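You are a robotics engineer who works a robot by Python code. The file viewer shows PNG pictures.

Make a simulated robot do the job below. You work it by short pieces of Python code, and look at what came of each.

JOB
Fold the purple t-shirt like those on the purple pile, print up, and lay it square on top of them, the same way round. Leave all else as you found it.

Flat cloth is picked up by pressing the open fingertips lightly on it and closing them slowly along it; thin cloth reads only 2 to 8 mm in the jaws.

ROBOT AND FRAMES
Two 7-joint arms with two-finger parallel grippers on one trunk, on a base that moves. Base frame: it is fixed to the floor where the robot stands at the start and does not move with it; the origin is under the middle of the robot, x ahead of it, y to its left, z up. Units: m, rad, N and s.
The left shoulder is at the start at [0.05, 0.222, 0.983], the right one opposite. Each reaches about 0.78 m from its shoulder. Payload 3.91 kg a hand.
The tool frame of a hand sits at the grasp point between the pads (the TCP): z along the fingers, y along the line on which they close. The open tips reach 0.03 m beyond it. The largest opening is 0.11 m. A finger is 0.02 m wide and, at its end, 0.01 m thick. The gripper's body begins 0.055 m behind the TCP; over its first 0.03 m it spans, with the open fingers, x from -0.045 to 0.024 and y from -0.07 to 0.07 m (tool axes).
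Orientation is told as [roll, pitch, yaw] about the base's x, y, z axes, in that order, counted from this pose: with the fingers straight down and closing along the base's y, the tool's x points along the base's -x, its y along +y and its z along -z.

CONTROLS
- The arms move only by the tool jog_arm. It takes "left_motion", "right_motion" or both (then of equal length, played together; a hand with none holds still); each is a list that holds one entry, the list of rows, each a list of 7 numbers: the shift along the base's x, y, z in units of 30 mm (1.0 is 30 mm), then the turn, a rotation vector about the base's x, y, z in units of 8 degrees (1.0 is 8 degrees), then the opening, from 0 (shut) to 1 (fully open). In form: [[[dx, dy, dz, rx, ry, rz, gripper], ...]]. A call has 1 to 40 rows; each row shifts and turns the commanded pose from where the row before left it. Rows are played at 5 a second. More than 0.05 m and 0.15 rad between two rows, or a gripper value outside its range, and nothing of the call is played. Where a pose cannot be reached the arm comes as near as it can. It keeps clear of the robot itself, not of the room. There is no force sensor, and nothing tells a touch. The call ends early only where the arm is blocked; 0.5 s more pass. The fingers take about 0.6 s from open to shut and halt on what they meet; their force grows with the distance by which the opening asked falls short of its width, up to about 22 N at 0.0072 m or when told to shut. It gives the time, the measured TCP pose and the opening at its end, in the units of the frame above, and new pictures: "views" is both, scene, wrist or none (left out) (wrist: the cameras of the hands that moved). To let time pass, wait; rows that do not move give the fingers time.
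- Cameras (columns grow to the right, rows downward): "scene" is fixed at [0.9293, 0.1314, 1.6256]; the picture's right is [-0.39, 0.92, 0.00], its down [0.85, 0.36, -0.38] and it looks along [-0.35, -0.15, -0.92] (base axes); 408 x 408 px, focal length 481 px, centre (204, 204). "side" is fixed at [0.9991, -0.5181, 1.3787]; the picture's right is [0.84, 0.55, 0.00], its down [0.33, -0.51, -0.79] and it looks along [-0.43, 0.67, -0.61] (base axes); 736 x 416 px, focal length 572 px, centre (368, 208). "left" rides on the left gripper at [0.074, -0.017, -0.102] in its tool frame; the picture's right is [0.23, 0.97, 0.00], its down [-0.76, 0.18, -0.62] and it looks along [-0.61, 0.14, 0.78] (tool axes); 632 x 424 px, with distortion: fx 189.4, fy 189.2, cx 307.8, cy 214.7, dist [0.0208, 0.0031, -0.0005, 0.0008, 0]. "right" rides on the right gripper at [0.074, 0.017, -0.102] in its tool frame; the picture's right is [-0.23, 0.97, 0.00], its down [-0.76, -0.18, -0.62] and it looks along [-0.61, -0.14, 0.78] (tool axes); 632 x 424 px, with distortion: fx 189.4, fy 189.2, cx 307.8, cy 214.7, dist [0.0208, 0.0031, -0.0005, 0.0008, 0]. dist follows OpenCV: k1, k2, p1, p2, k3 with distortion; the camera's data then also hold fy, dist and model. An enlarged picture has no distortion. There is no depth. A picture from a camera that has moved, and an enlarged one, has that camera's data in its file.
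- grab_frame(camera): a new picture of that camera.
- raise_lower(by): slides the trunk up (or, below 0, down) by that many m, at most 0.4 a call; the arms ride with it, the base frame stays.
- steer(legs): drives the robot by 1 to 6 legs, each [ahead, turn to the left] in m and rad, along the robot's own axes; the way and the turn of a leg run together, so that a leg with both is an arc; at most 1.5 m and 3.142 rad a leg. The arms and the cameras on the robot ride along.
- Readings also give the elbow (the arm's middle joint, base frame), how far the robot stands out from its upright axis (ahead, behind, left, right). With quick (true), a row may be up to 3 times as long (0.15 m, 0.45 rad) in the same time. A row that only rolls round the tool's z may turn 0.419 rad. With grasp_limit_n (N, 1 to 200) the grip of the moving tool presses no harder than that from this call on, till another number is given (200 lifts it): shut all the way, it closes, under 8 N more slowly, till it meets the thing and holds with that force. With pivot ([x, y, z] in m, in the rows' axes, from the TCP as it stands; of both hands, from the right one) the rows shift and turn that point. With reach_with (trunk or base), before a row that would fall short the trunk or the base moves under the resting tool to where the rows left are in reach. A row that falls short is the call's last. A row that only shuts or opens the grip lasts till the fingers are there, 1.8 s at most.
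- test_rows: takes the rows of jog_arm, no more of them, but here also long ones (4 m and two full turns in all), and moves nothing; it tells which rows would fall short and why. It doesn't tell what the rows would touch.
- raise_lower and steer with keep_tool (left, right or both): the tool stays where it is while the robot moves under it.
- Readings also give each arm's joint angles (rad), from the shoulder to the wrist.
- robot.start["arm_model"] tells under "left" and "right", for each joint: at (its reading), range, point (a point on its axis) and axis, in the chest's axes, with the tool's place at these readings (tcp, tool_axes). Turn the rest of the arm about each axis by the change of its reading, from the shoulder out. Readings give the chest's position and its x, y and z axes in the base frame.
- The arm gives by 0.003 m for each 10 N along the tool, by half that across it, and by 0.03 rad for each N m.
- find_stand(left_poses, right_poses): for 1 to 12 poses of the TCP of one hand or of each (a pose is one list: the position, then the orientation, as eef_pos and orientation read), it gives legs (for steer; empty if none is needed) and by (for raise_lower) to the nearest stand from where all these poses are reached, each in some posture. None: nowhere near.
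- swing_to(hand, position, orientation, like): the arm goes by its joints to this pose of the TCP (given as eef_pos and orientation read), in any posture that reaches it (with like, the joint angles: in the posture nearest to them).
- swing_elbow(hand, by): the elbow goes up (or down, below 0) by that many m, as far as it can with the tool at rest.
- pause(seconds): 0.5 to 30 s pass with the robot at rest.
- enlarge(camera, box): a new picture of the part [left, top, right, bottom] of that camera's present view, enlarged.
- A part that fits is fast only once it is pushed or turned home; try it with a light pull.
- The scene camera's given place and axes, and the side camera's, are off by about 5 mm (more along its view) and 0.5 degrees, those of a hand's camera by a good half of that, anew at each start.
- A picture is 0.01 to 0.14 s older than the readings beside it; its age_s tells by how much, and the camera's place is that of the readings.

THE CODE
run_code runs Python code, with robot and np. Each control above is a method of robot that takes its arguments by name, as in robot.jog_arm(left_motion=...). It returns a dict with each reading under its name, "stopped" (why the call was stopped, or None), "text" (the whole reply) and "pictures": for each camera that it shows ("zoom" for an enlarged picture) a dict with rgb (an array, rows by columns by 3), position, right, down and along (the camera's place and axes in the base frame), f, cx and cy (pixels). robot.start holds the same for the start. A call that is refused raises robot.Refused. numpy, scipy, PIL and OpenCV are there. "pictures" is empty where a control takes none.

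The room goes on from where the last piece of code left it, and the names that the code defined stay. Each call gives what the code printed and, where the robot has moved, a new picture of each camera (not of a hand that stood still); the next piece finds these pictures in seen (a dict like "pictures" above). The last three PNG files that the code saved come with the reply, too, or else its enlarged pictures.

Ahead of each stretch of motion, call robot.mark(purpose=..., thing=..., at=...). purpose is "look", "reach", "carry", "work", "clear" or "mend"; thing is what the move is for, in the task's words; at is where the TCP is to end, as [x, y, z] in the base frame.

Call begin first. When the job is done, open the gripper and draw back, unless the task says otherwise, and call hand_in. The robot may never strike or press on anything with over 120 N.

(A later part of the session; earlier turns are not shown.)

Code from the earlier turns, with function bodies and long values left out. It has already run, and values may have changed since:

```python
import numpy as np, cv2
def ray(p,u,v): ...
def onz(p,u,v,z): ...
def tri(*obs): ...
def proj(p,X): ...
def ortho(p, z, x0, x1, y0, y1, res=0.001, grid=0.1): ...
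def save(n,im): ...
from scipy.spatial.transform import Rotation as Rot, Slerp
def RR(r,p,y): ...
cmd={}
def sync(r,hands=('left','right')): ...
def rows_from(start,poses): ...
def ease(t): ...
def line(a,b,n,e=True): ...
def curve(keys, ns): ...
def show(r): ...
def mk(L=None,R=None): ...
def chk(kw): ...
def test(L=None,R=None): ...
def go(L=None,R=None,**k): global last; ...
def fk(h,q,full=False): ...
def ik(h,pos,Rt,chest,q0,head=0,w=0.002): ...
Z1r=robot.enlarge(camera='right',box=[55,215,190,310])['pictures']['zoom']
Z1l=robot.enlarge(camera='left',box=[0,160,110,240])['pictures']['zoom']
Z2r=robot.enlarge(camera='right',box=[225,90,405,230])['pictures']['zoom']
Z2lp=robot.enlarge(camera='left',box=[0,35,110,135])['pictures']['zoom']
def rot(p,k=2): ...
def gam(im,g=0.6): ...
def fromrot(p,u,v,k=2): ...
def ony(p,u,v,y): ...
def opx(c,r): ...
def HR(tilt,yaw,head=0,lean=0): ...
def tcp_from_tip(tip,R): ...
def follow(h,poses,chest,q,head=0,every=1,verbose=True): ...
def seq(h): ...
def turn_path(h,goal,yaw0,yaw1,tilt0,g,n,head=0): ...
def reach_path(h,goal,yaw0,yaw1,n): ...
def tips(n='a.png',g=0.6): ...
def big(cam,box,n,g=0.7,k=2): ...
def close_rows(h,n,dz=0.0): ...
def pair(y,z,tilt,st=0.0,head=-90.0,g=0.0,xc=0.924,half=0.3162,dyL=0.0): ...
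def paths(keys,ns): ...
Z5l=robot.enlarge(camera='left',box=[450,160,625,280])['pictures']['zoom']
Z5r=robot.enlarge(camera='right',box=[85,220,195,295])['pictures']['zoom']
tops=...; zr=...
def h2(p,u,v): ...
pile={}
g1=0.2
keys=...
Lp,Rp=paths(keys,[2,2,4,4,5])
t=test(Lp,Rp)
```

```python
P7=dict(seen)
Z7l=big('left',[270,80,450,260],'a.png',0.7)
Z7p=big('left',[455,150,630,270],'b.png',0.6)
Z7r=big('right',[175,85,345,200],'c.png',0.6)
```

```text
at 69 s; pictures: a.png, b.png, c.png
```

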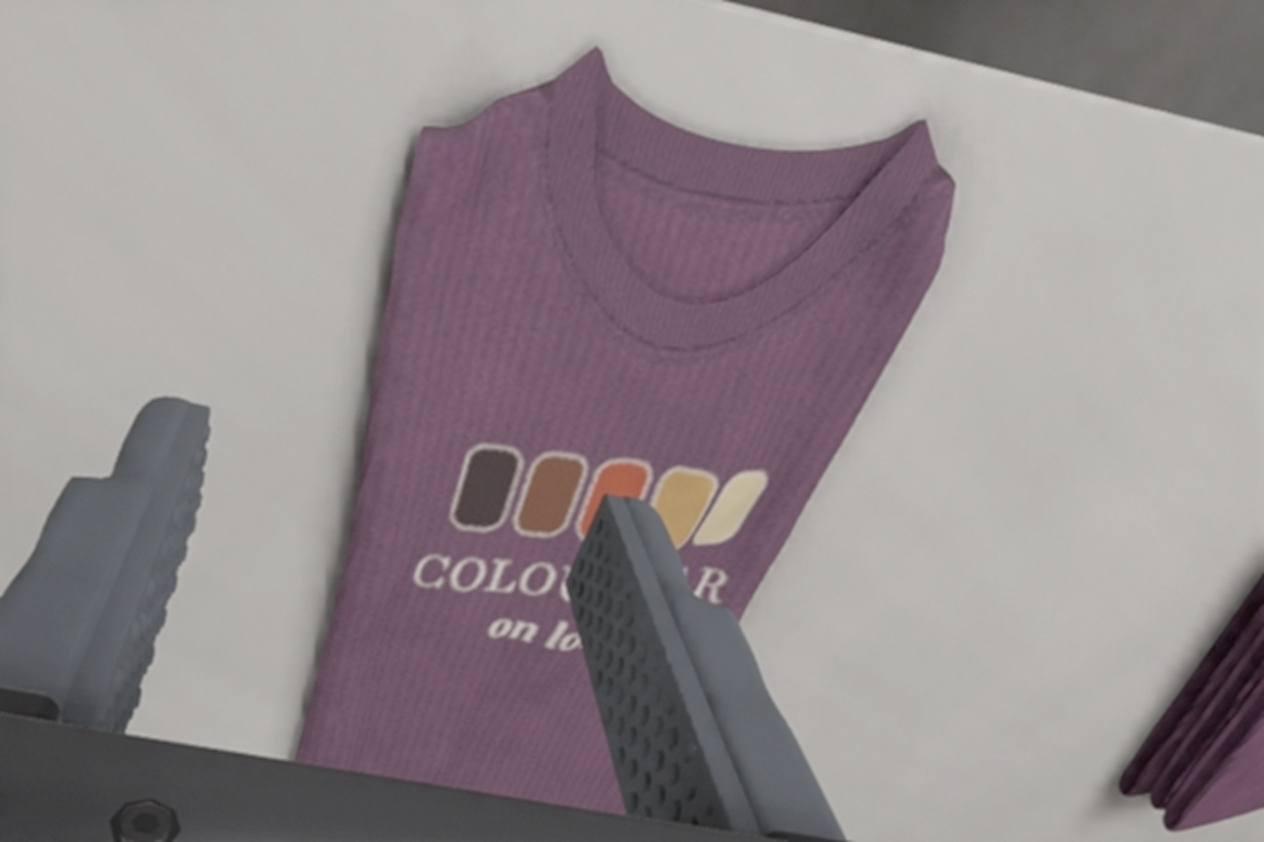

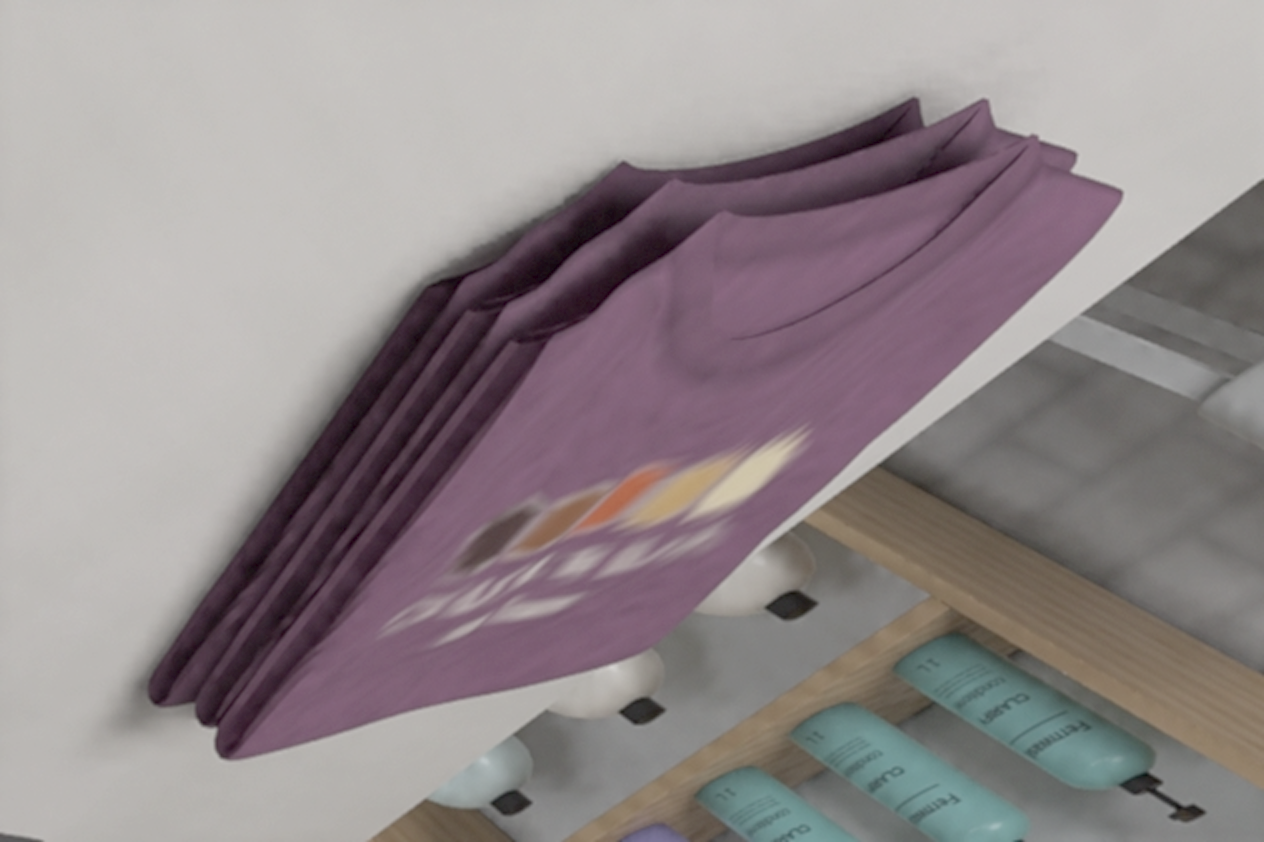

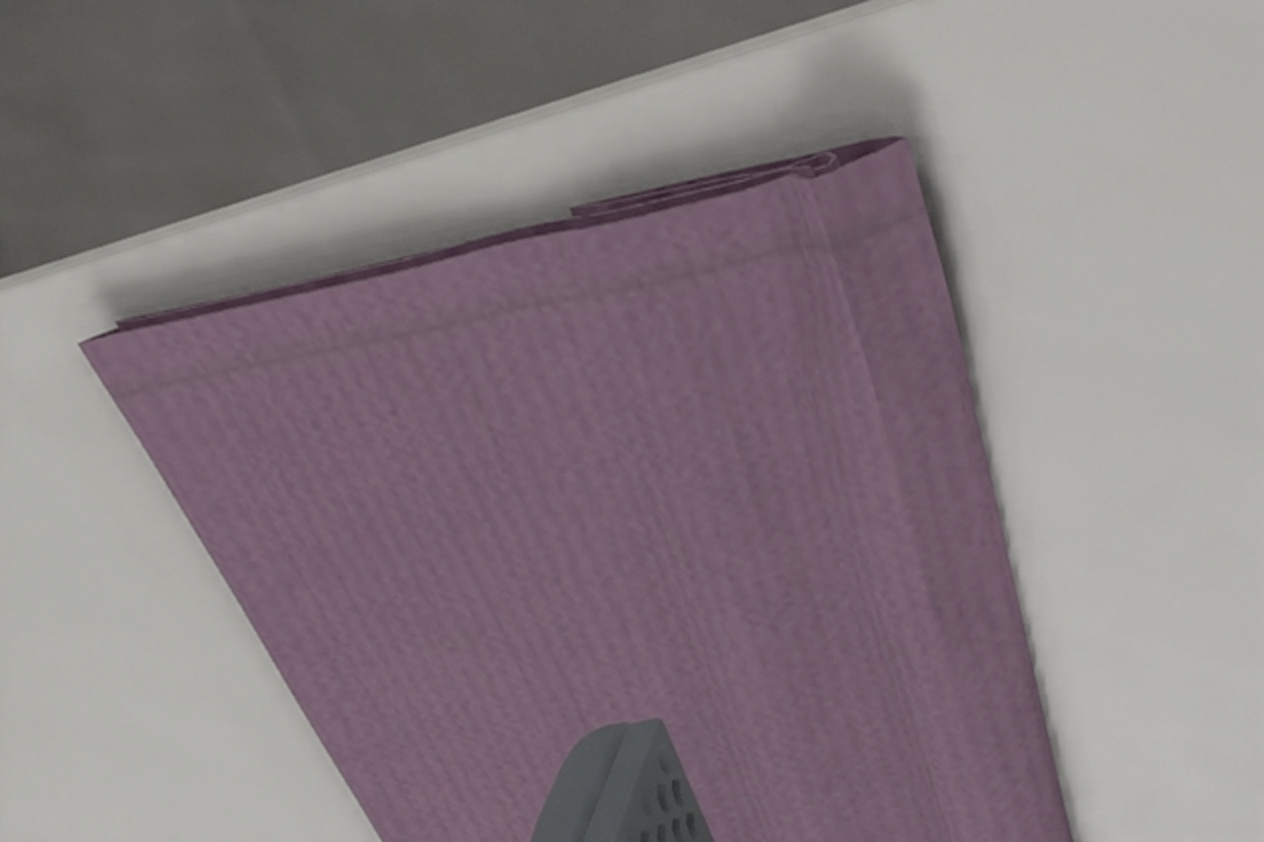

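```python
robot.mark(purpose='reach',thing='purple t-shirt, at the middle of both side folds',at=[0.935,-0.135,0.84])
r=robot.steer(legs=[[-np.pi*0.323,np.pi],[-0.685,0],[0,-np.radians(86.7)],[0.185,0]]);show(r);sync(r);last=r
```

```text
t 85.5 stopped None
left [0.8361, 0.3331, 1.0787] [ 11.7  -0.1 -88.5] gap 0.0659 q [2.026, 1.192, -1.686, 1.824, -1.456, 1.663, 2.218] elb [0.5641, 0.4819, 1.189]
right [0.8528, -0.2825, 1.0785] [-11.9   0.1  91.7] gap 0.0666 q [1.962, 1.04, -1.62, 1.841, -1.452, 1.648, 2.354] elb [0.612, -0.4798, 1.196]
base [0.4045, -0.0098, 0.011] chest [0.4024, -0.0119, 1.1319] [-0.375, 0.108] [0.498, 0.293, 0.555, 0.532]
at 85 s; pictures: scene, right, left, side
```

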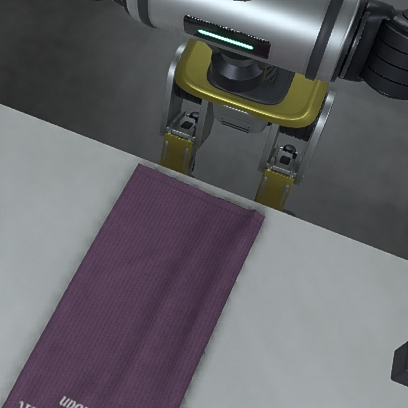

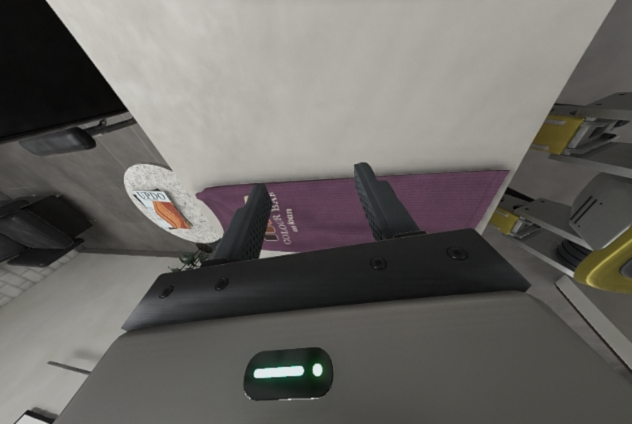

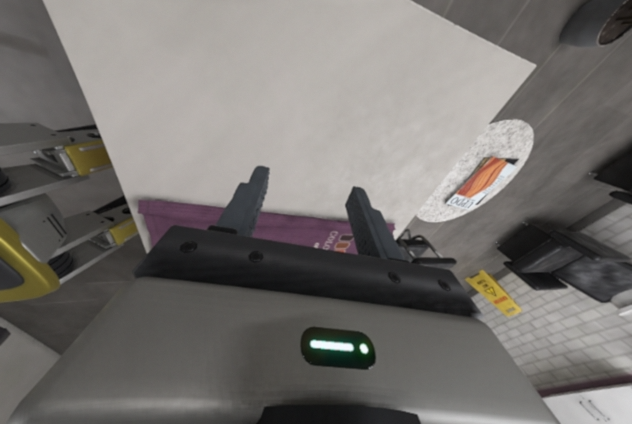

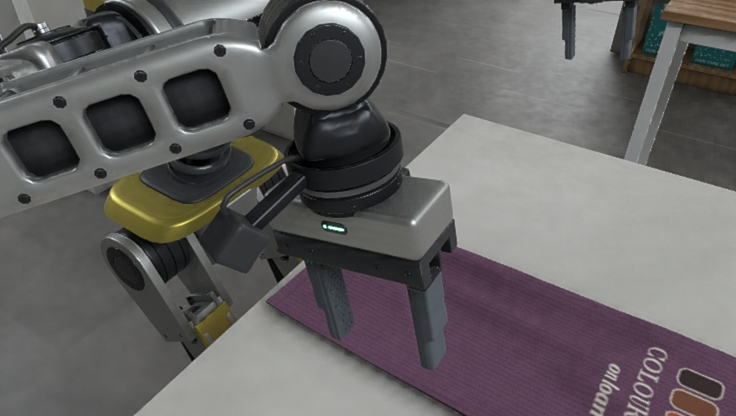

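```python
P8=dict(seen)
PN=np.array([0.870,-0.789]);PY=19.0
def pair2(c,z,tilt,head,g=0.0,hl=0.1015,hr=0.1055,st=0.0):
    out={};lat=Rot.from_euler('z',head,degrees=True).apply([0,1,0])
    for h,sg,hf in(('left',1,hl),('right',-1,hr)):
        R=HR(tilt,sg*270,head);tip=np.array([c[0],c[1],z])+sg*(hf+st)*lat
        out[h]=[tcp_from_tip(tip,R),R,g]
    return out
def onpile(sv,z,tilt,lat=0.0,dyaw=0.0,**k):
    e=np.array([np.cos(np.radians(PY)),np.sin(np.radians(PY))]);l=np.array([-e[1],e[0]])
    return pair2(PN+sv*e+lat*l,z,tilt,PY+dyaw,**k)
def remap(k,frm,to):
    Rz=Rot.from_euler('z',to[2]-frm[2]);o={}
    for h,(p,R,g) in k.items():
        o[h]=[Rz.apply(p-[frm[0],frm[1],0])+[to[0],to[1],0],Rz*R,g]
    return o
now=last['robot x, y, heading']
pre=[pair2([0.923,-0.0275],0.85,0,0),pair2([0.923,-0.0275],0.803,0,0),pair2([0.91,-0.0275],1.0,20,0),pair2([0.89,-0.0275],1.24,50,0)]
for stand in ([0.47,-0.72,np.radians(0)],[0.47,-0.76,np.radians(8)],[0.46,-0.80,np.radians(12)],[0.49,-0.78,np.radians(5)]):
    lay=[onpile(0.38,1.23,65),onpile(0.37,1.17,65),onpile(0.2,1.03,52),onpile(0.02,0.875,40),onpile(-0.04,0.92,40)]
    ks=pre+[remap(k,stand,now) for k in lay]
    print(stand);test([k['left'] for k in ks],[k['right'] for k in ks])
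    for h in('left','right'):
        q=np.array(last[h+'_joint angles']);q=follow(h,[k[h] for k in pre],last['chest position'],q,now[2],verbose=False)
        follow(h,[k[h] for k in lay],[stand[0],stand[1],1.133],q,stand[2],every=3)
```

```text
[0.47, -0.72, np.float64(0.0)]
left_motion 9 max step 0.3379 max turn 0.524
right_motion 9 max step 0.3161 max turn 0.524
left hand would fall short: row 8, 9 (row 8: joint 6, 7 at its end (1 is at the shoulder); short by 0.174 m and 0.157 rad; another posture of the arm reaches the last pose; with reach_with the robot looks for a place from which the rows are in reach)
right hand would fall short: row 5 (row 5: the arm is stretched; short by 0.018 m and 0.017 rad; another posture of the arm reaches the last pose; with reach_with the robot looks for a place from which the rows are in reach)
0 [ 1.171 -0.578  1.243] [ 2.03  0.2  -1.76  0.93 -2.16  1.21  2.73] 0.0 elbow [0.32 0.26 1.26]
3 [ 0.838 -0.693  0.898] [ 0.78  0.27 -1.16  2.14 -2.86  2.01  3.  ] 0.0453 elbow [0.26 0.29 0.93]
4 [ 0.781 -0.712  0.943] [ 0.74  0.28 -1.15  2.34 -2.86  2.01  3.  ] 0.0823 elbow [0.25 0.29 0.92]
0 [ 1.238 -0.774  1.243] [ 1.88 -0.12 -1.33  0.15 -1.66  0.75  1.5 ] 0.0088 elbow [ 0.33 -0.17  1.23]
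3 [ 0.905 -0.889  0.898] [ 1.35  1.05 -1.68  2.27 -2.48  1.04  2.71] 0.0 elbow [ 0.21 -0.47  1.09]
[0.47, -0.76, np.float64(0.13962634015954636)]
left_motion 9 max step 0.3379 max turn 0.524
right_motion 9 max step 0.298 max turn 0.524
left hand would fall short: row 8, 9 (row 8: joint 5, 6, 7 at its end (1 is at the shoulder); short by 0.081 m and 0.07 rad; another posture of the arm reaches the last pose; with reach_with the robot looks for a place from which the rows are in reach)
right hand would fall short: row 9 (row 9: joint 4 at its end (1 is at the shoulder); short by 0.027 m and 0.0 rad; the last pose is in reach with the trunk moved by 0.1 m; with reach_with the robot looks for a place from which the rows are in reach)
0 [ 1.171 -0.578  1.243] [ 1.99  0.04 -1.74  0.72 -2.1   1.08  2.59] 0.0001 elbow [0.32 0.21 1.25]
3 [ 0.838 -0.693  0.898] [ 0.83  0.24 -1.24  2.13 -2.86  2.01  3.  ] 0.0249 elbow [0.27 0.28 0.94]
4 [ 0.781 -0.712  0.943] [ 0.79  0.27 -1.22  2.35 -2.86  2.01  3.  ] 0.0614 elbow [0.26 0.28 0.93]
0 [ 1.238 -0.774  1.243] [ 1.88  0.14 -1.47  0.53 -1.81  0.8   1.86] 0.0002 elbow [ 0.33 -0.24  1.23]
3 [ 0.905 -0.889  0.898] [ 1.41  1.09 -1.79  2.36 -2.57  1.13  2.91] 0.0 elbow [ 0.2  -0.48  1.1 ]
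4 [ 0.848 -0.908  0.943] [ 1.46  1.23 -1.66  2.51 -2.33  1.22  2.8 ] 0.0254 elbow [ 0.17 -0.5   1.12]
[0.46, -0.8, np.float64(0.20943951023931956)]
left_motion 9 max step 0.3379 max turn 0.524
right_motion 9 max step 0.3058 max turn 0.524
left hand would fall short: row 8, 9 (row 8: joint 5, 7 at its end (1 is at the shoulder); short by 0.02 m and 0.017 rad; another posture of the arm reaches the last pose; with reach_with the robot looks for a place from which the rows are in reach)
right hand would fall short: row 9 (row 9: joint 4 at its end (1 is at the shoulder); short by 0.024 m and 0.0 rad; the last pose is in reach with the trunk moved by 0.1 m; with reach_with the robot looks for a place from which the rows are in reach)
0 [ 1.171 -0.578  1.243] [ 1.95 -0.09 -1.7   0.44 -2.01  0.96  2.39] 0.0002 elbow [0.32 0.18 1.24]
3 [ 0.838 -0.693  0.898] [ 0.87  0.28 -1.26  2.13 -2.86  1.98  3.  ] 0.0086 elbow [0.28 0.28 0.95]
4 [ 0.781 -0.712  0.943] [ 0.83  0.31 -1.23  2.36 -2.86  2.01  3.  ] 0.0414 elbow [0.27 0.3  0.94]
0 [ 1.238 -0.774  1.243] [ 1.89  0.09 -1.49  0.42 -1.83  0.8   1.87] 0.0003 elbow [ 0.33 -0.23  1.23]
3 [ 0.905 -0.889  0.898] [ 1.4   1.02 -1.77  2.35 -2.58  1.22  3.  ] 0.0 elbow [ 0.22 -0.47  1.1 ]
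4 [ 0.848 -0.908  0.943] [ 1.46  1.1  -1.65  2.51 -2.37  1.35  2.96] 0.0229 elbow [ 0.2  -0.48  1.11]
[0.49, -0.78, np.float64(0.08726646259971647)]
left_motion 9 max step 0.3379 max turn 0.524
right_motion 9 max step 0.2932 max turn 0.524
left hand would fall short: row 8, 9 (row 8: joint 6, 7 at its end (1 is at the shoulder); short by 0.138 m and 0.122 rad; another posture of the arm reaches the last pose; with reach_with the robot looks for a place from which the rows are in reach)
right hand would fall short: row 9 (row 9: joint 4 at its end (1 is at the shoulder); short by 0.03 m and 0.0 rad; the last pose is in reach with the trunk moved by 0.1 m; with reach_with the robot looks for a place from which the rows are in reach)
0 [ 1.171 -0.578  1.243] [ 2.03  0.27 -1.74  1.03 -2.16  1.17  2.7 ] 0.0 elbow [0.31 0.28 1.26]
3 [ 0.838 -0.693  0.898] [ 0.75  0.39 -1.18  2.29 -2.86  2.01  3.  ] 0.0327 elbow [0.25 0.32 0.93]
4 [ 0.781 -0.712  0.943] [ 0.7   0.42 -1.15  2.51 -2.86  2.01  3.  ] 0.0694 elbow [0.24 0.33 0.92]
0 [ 1.238 -0.774  1.243] [ 1.89  0.06 -1.48  0.55 -1.84  0.81  1.94] 0.0002 elbow [ 0.33 -0.22  1.23]
3 [ 0.905 -0.889  0.898] [ 1.44  0.95 -1.82  2.37 -2.59  1.21  2.99] 0.0 elbow [ 0.24 -0.45  1.1 ]
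4 [ 0.848 -0.908  0.943] [ 1.49  1.03 -1.68  2.51 -2.34  1.32  2.91] 0.0285 elbow [ 0.22 -0.47  1.12]
at 85 s; pictures: scene, side
```

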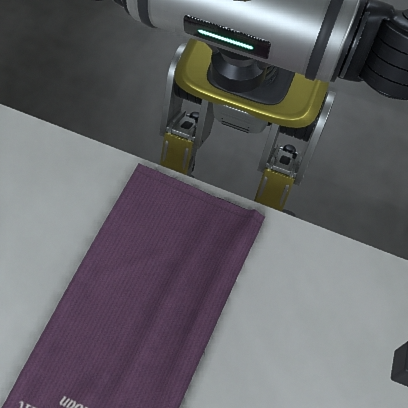

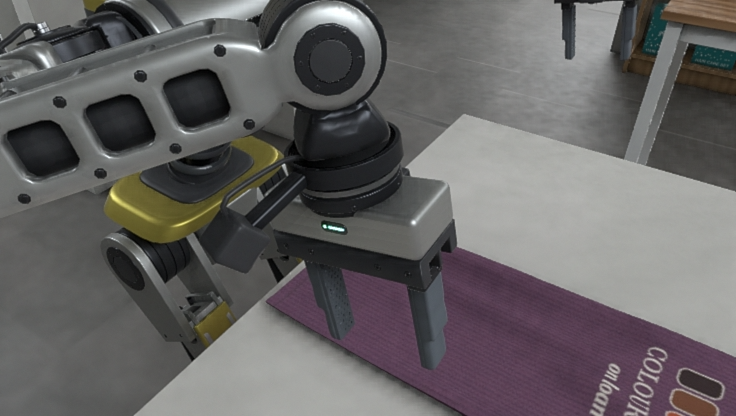

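```python
def quiet(ks):
    kw=mk([k['left'] for k in ks],[k['right'] for k in ks]);return robot.test_rows(**kw)['text']
for stand in ([0.43,-0.80,12],[0.41,-0.81,14],[0.43,-0.82,15],[0.43,-0.78,8],[0.40,-0.80,10]):
  st=[stand[0],stand[1],np.radians(stand[2])]
  for te in (20,30):
    lay=[onpile(0.37,1.23,78),onpile(0.36,1.17,78),onpile(0.28,1.10,62),onpile(0.2,1.03,48),onpile(0.1,0.94,te+8),onpile(0.02,0.875,te),onpile(-0.02,0.93,te-5)]
    ks=pre+[remap(k,st,now) for k in lay]
    print(stand,te,quiet(ks)[:260].replace('(1 is at the shoulder)','').replace('with reach_with the robot looks for a place from which the rows are in reach',''))
```

```text
[0.43, -0.8, 12] 20 left hand would fall short: row 11 (row 11: joint 6, 7 at its end ; short by 0.028 m and 0.035 rad; another posture of the arm reaches the last pose; )
[0.43, -0.8, 12] 30 left hand would fall short: row 11 (row 11: joint 6, 7 at its end ; short by 0.034 m and 0.052 rad; another posture of the arm reaches the last pose; )
[0.41, -0.81, 14] 20 left hand would fall short: row 5, 6 (row 5: the arm is stretched; short by 0.018 m and 0.035 rad; another posture of the arm reaches the last pose; )
[0.41, -0.81, 14] 30 left hand would fall short: row 5, 6, 11 (row 5: the arm is stretched; short by 0.018 m and 0.035 rad; another posture of the arm reaches the last pose; )
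[0.43, -0.82, 15] 20 left hand would fall short: row 11 (row 11: joint 6, 7 at its end ; short by 0.006 m and 0.0 rad; another posture of the arm reaches the last pose; )
[0.43, -0.82, 15] 30 left hand would fall short: row 11 (row 11: joint 6, 7 at its end ; short by 0.016 m and 0.017 rad; another posture of the arm reaches the last pose; )
[0.43, -0.78, 8] 20 left hand would fall short: row 11 (row 11: joint 6, 7 at its end ; short by 0.051 m and 0.07 rad; another posture of the arm reaches the last pose; )
[0.43, -0.78, 8] 30 left hand would fall short: row 11 (row 11: joint 6, 7 at its end ; short by 0.056 m and 0.087 rad; another posture of the arm reaches the last pose; )
[0.4, -0.8, 10] 20 left hand would fall short: row 5, 11 (row 5: the arm is stretched; short by 0.011 m and 0.017 rad; another posture of the arm reaches the last pose; )
right hand would fall short: row
[0.4, -0.8, 10] 30 left hand would fall short: row 5, 11 (row 5: the arm is stretched; short by 0.011 m and 0.017 rad; another posture of the arm reaches the last pose; )
right hand would fall short: row
at 85 s; pictures: scene, side
```

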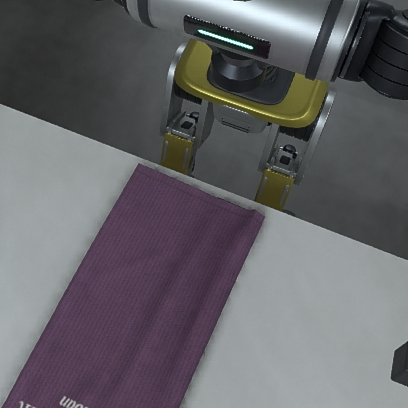

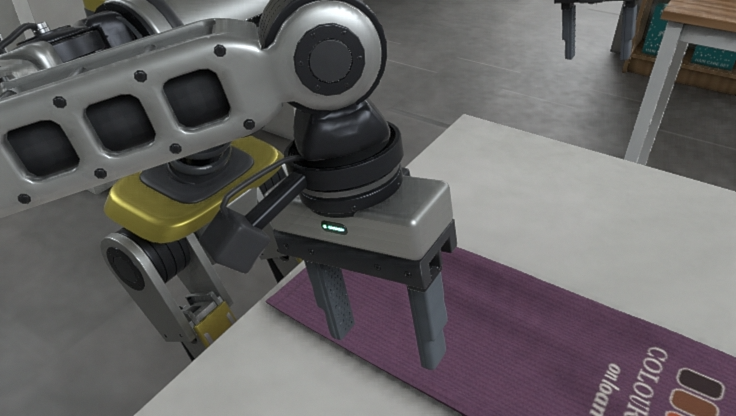

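```python
YAW={'left':90,'right':-270}
def pair2(c,z,tilt,head,g=0.0,hl=0.1015,hr=0.1055,st=0.0):
    out={};lat=Rot.from_euler('z',head,degrees=True).apply([0,1,0])
    for h,sg,hf in(('left',1,hl),('right',-1,hr)):
        R=HR(tilt,YAW[h],head);tip=np.array([c[0],c[1],z])+sg*(hf+st)*lat
        out[h]=[tcp_from_tip(tip,R),R,g]
    return out
k0={'left':[np.array([0.88,0.22,0.99]),HR(0,180),0.7],'right':[np.array([0.89,-0.2,0.99]),HR(0,90),0.7]}
pre=[k0,pair2([0.923,-0.0275],0.85,0,0),pair2([0.923,-0.0275],0.803,0,0),pair2([0.91,-0.0275],1.0,20,0),pair2([0.90,-0.0275],1.24,55,0)]
for stand in ([0.46,-0.72,0],[0.46,-0.72,5],[0.45,-0.75,6],[0.44,-0.74,8],[0.46,-0.68,3]):
  st=[stand[0],stand[1],np.radians(stand[2])]
  for te,dz in ((40,0),(45,0.08)):
    lay=[onpile(0.38,1.23-dz,78),onpile(0.37,1.17-dz,78),onpile(0.28,1.10-dz,62),onpile(0.2,1.03-dz,52),onpile(0.1,0.94-dz,te+4),onpile(0.02,0.875-dz,te),onpile(-0.02,0.91-dz,te-3),onpile(-0.02,1.0-dz,15)]
    ks=pre+[remap(k,st,now) for k in lay]
    print(stand,te,dz,quiet(ks).replace('(1 is at the shoulder)','').replace('with reach_with the robot looks for a place from which the rows are in reach',''))
```

```text
[0.46, -0.72, 0] 40 0 every row is in reach
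[0.46, -0.72, 0] 45 0.08 every row is in reach
[0.46, -0.72, 5] 40 0 every row is in reach
[0.46, -0.72, 5] 45 0.08 every row is in reach
[0.45, -0.75, 6] 40 0 every row is in reach
[0.45, -0.75, 6] 45 0.08 right hand would fall short: row 11 (row 11: joint 5 at its end ; short by 0.008 m and 0.0 rad; another posture of the arm reaches the last pose; )
[0.44, -0.74, 8] 40 0 every row is in reach
[0.44, -0.74, 8] 45 0.08 every row is in reach
[0.46, -0.68, 3] 40 0 every row is in reach
[0.46, -0.68, 3] 45 0.08 every row is in reach
at 85 s; pictures: scene, side
```

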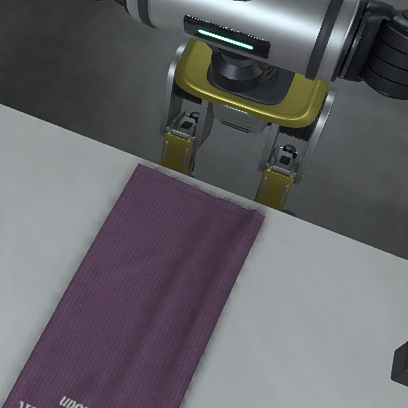

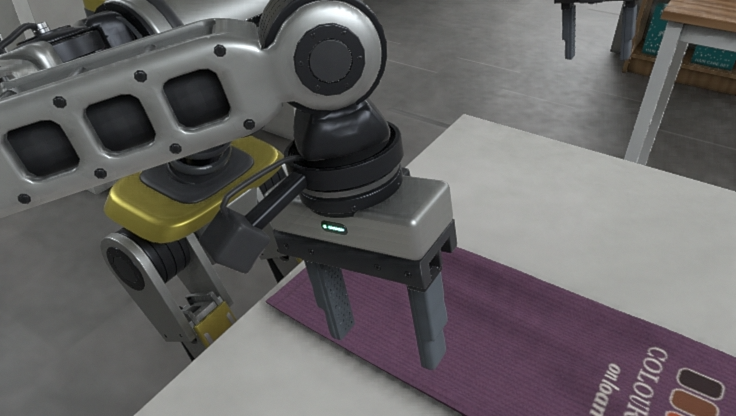

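```python
G2=0.72
tgt=pair2([0.923,-0.0275],0.84,0,-0.8,g=G2)
def reach2(h,yaw0,yaw1,tilt0,n):
    a=cmd[h];goal=tgt[h][0];out=[]
    for i in range(1,n+1):
        t=0.7*i/n+0.3*(3*(i/n)**2-2*(i/n)**3);txy=ease(min(1,i/(n-3)));p=a[0]*(1-txy)+txy*goal;p[2]=a[0][2]*(1-t)+t*goal[2]
        out.append([p,Rot.from_euler('y',-tilt0*(1-t),degrees=True)*Rot.from_euler('z',yaw0+(yaw1-yaw0)*t,degrees=True),a[2]+(G2-a[2])*min(1,i/3)])
    return out
Lp=reach2('left',271.5,89.2,11.7,26);Rp=reach2('right',91.7,89.2,11.9,26)
t=test(Lp,Rp)
if 'every row' in t['text']:
    robot.mark(purpose='reach',thing='purple t-shirt, at the middle of both side folds',at=[0.922,-0.133,0.835])
    r=go(Lp,Rp);tips()
    save('b.png',gam(np.hstack([ortho(robot.grab_frame(camera=c)['pictures'][c],0.812,0.75,1.15,-0.25,0.2,0.0007,0.05) for c in('left','right')])))
```

```text
left_motion 26 max step 0.0175 max turn 0.141
right_motion 26 max step 0.0128 max turn 0.009
every row is in reach
t 91.1 stopped None
left [0.9218, 0.0737, 0.8697] [ 0.2  0.3 88.9] gap 0.0788 q [1.527, 0.314, -1.752, 1.246, -1.541, 1.37, -0.667] elb [0.738, 0.2875, 1.1148]
right [0.9228, -0.1334, 0.8702] [-0.5  0.2 89. ] gap 0.0791 q [1.538, 0.45, -1.763, 1.344, -1.56, 1.36, 2.494] elb [0.7341, -0.3411, 1.1194]
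base [0.4047, -0.0098, 0.011] chest [0.4025, -0.0119, 1.1319] [-0.375, 0.108] [0.579, 0.293, 0.364, 0.403]
at 91 s; pictures: scene, right, left, side, a.png, b.png
```

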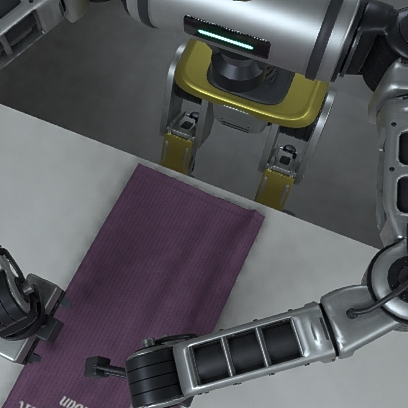

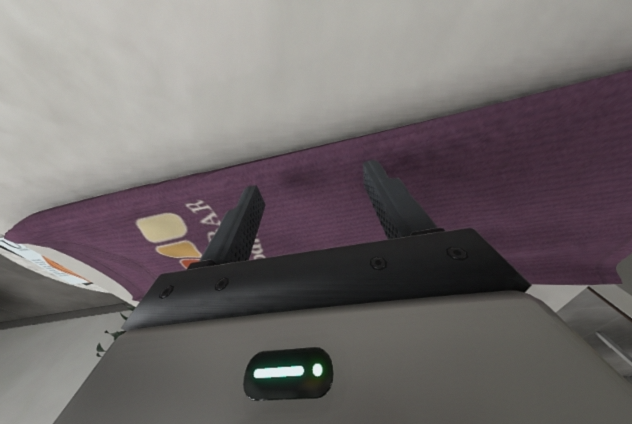

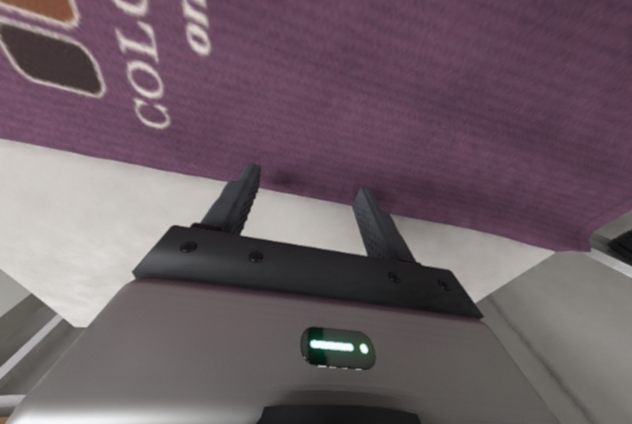

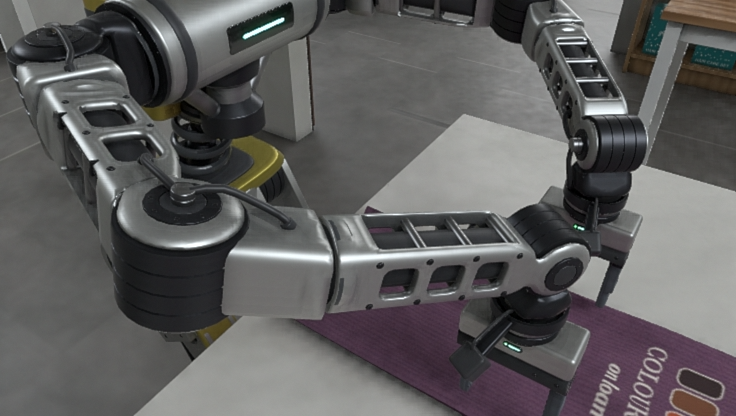

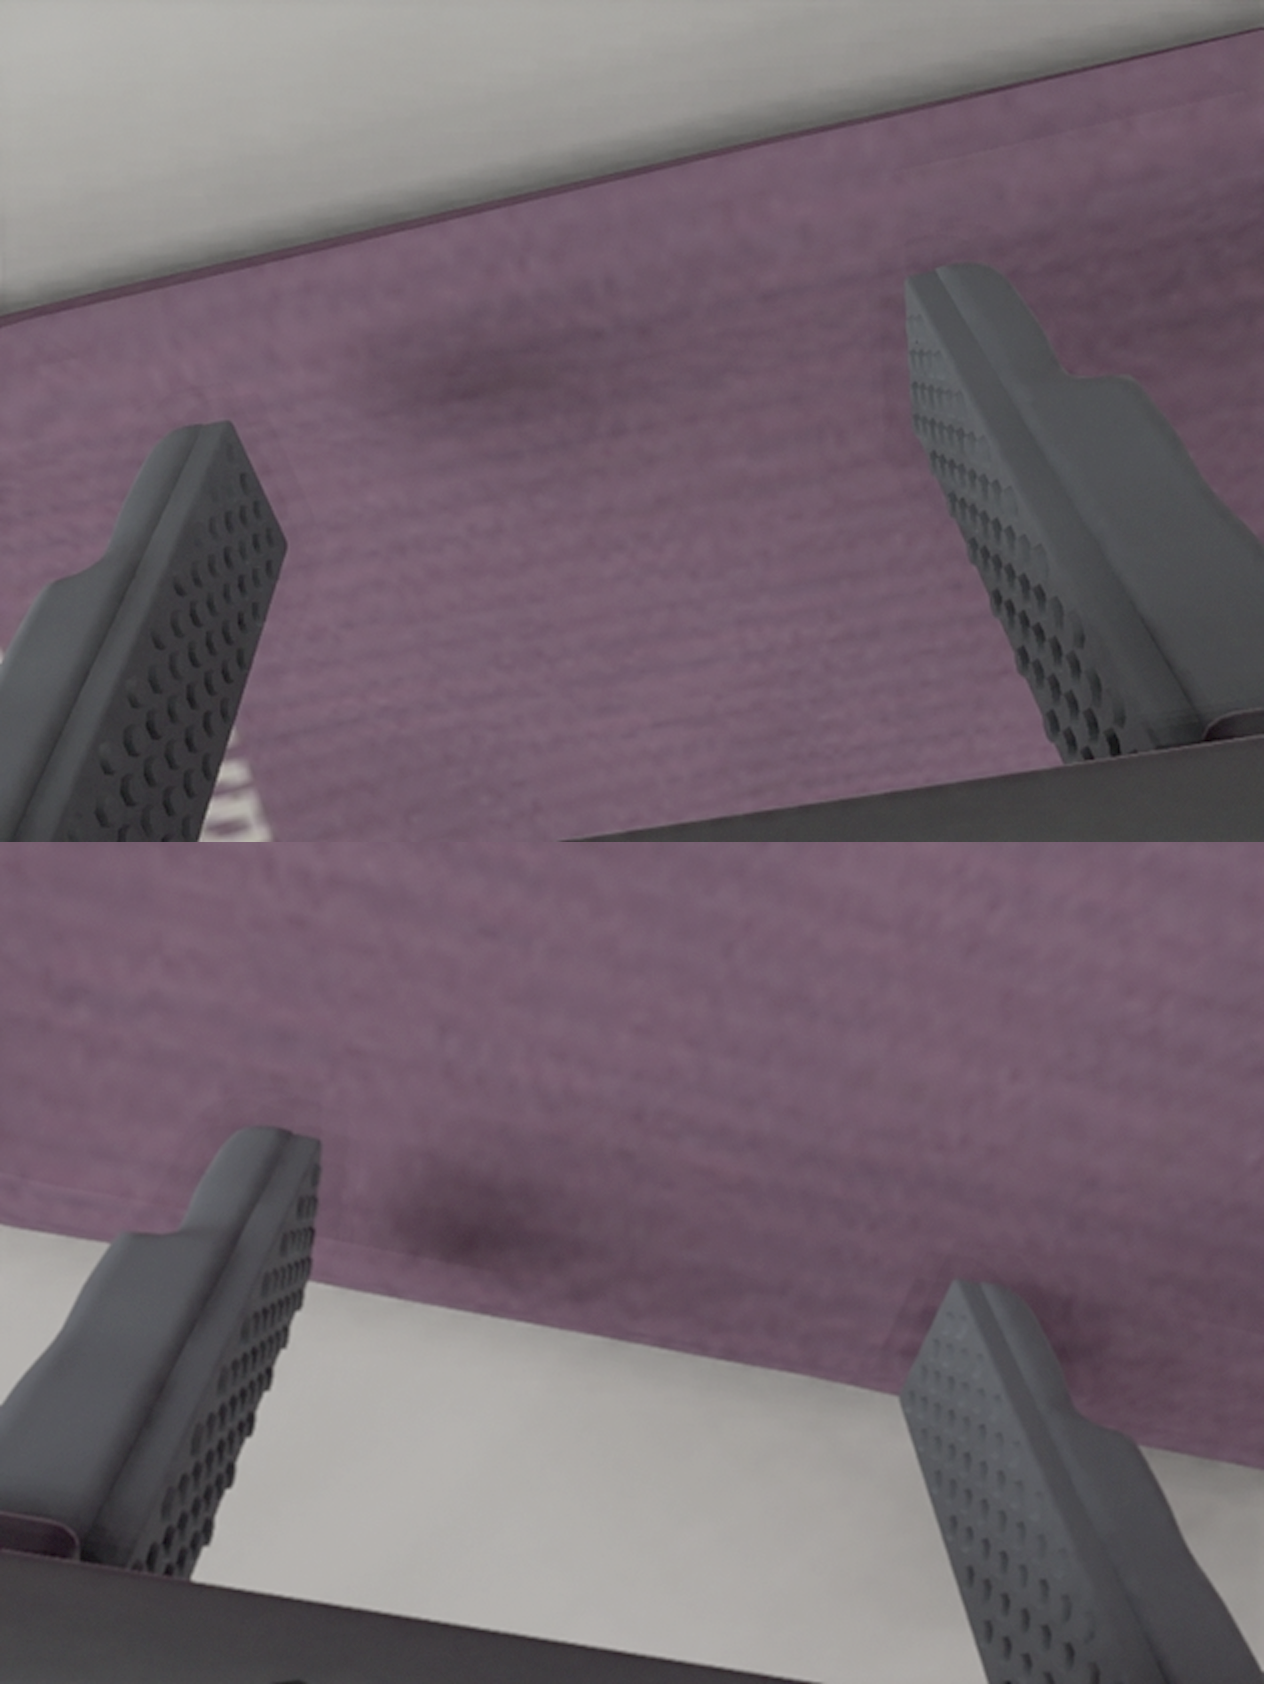

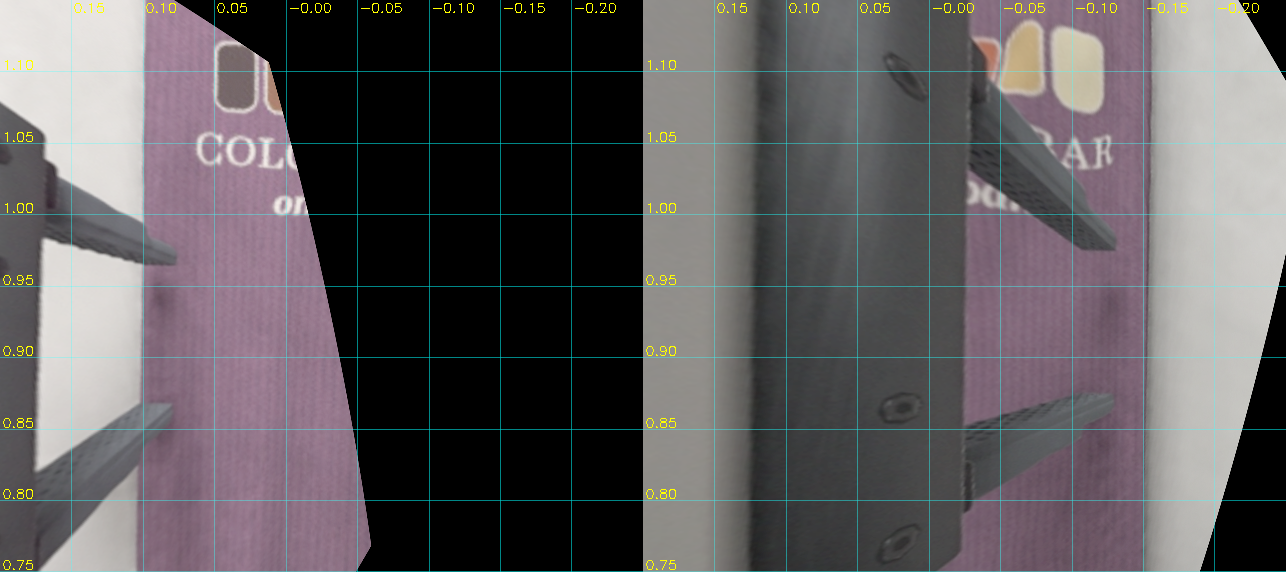

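```python
k=pair2([0.923,-0.0275],0.802,0,-0.8,g=G2,hl=0.1015,hr=0.1035)
Lp=line(cmd['left'],k['left'],5);Rp=line(cmd['right'],k['right'],5)
r=go(Lp,Rp);tips()
```

```text
t 92.4 stopped None
left [0.9227, 0.0721, 0.8346] [-0.2  0.3 89. ] gap 0.0788 q [1.463, 0.295, -1.777, 1.204, -1.58, 1.307, -0.677] elb [0.738, 0.2833, 1.0958]
right [0.9238, -0.1317, 0.8341] [-0.6  0.2 89. ] gap 0.079 q [1.471, 0.426, -1.784, 1.299, -1.599, 1.299, 2.485] elb [0.7351, -0.3322, 1.1035]
base [0.4047, -0.0098, 0.011] chest [0.3994, -0.0114, 1.1328] [-0.375, 0.108] [0.579, 0.293, 0.359, 0.397]
at 93 s; pictures: scene, right, left, side, a.png
```

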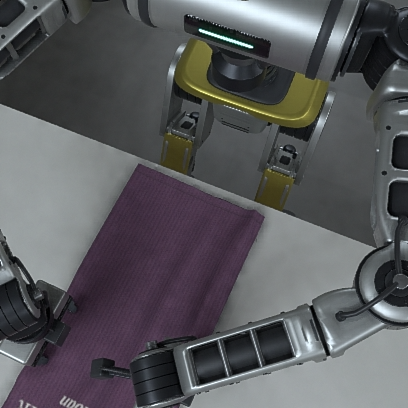

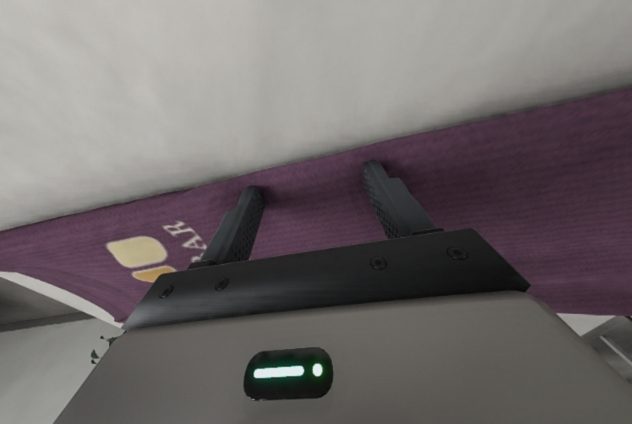

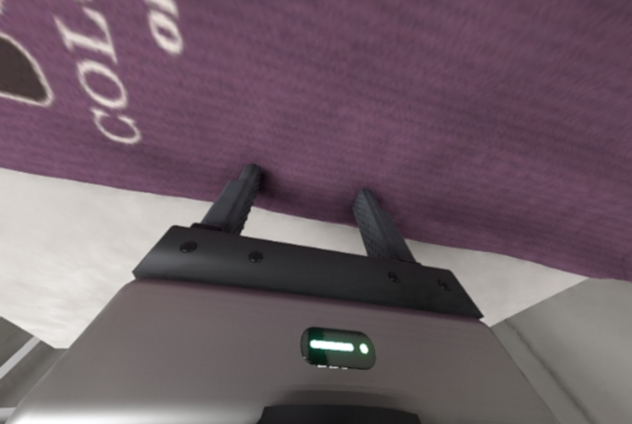

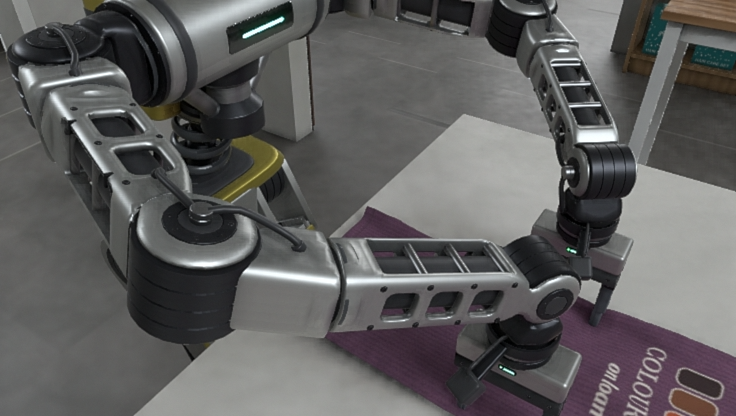

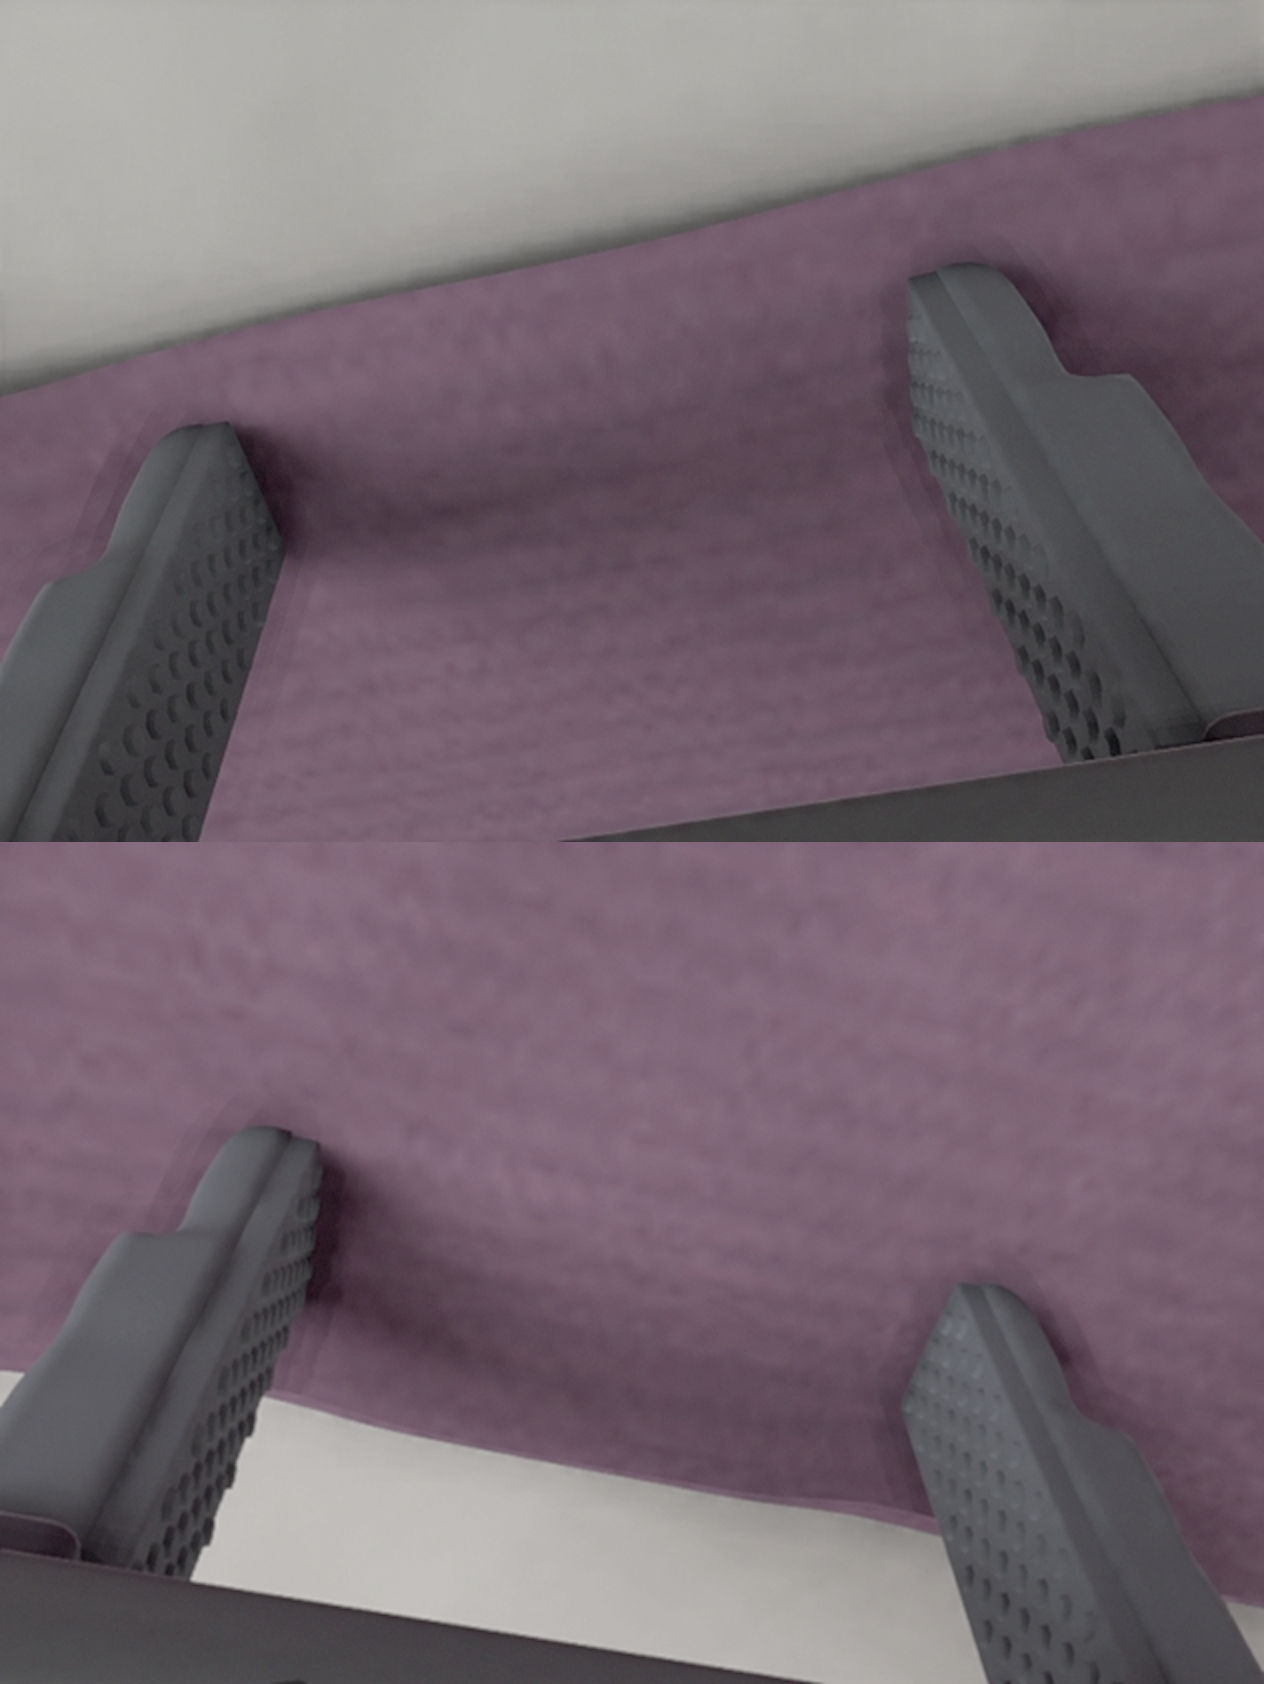

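```python
r=go(close_rows('left',10,-0.001)[:-1],close_rows('right',10,-0.001)[:-1]);tips()
```

```text
t 96.7 stopped None
left [0.9232, 0.0722, 0.8346] [-0.3  0.3 89.1] gap 0.0078 q [1.463, 0.293, -1.775, 1.203, -1.58, 1.307, -0.679] elb [0.7324, 0.2831, 1.0966]
right [0.9223, -0.1317, 0.8352] [-0.4 -0.1 89.1] gap 0.0081 q [1.47, 0.428, -1.78, 1.297, -1.595, 1.299, 2.48] elb [0.7314, -0.3362, 1.0981]
base [0.4047, -0.0098, 0.011] chest [0.3993, -0.0113, 1.1325] [-0.375, 0.108] [0.579, 0.293, 0.359, 0.397]
at 97 s; pictures: scene, right, left, side, a.png
```

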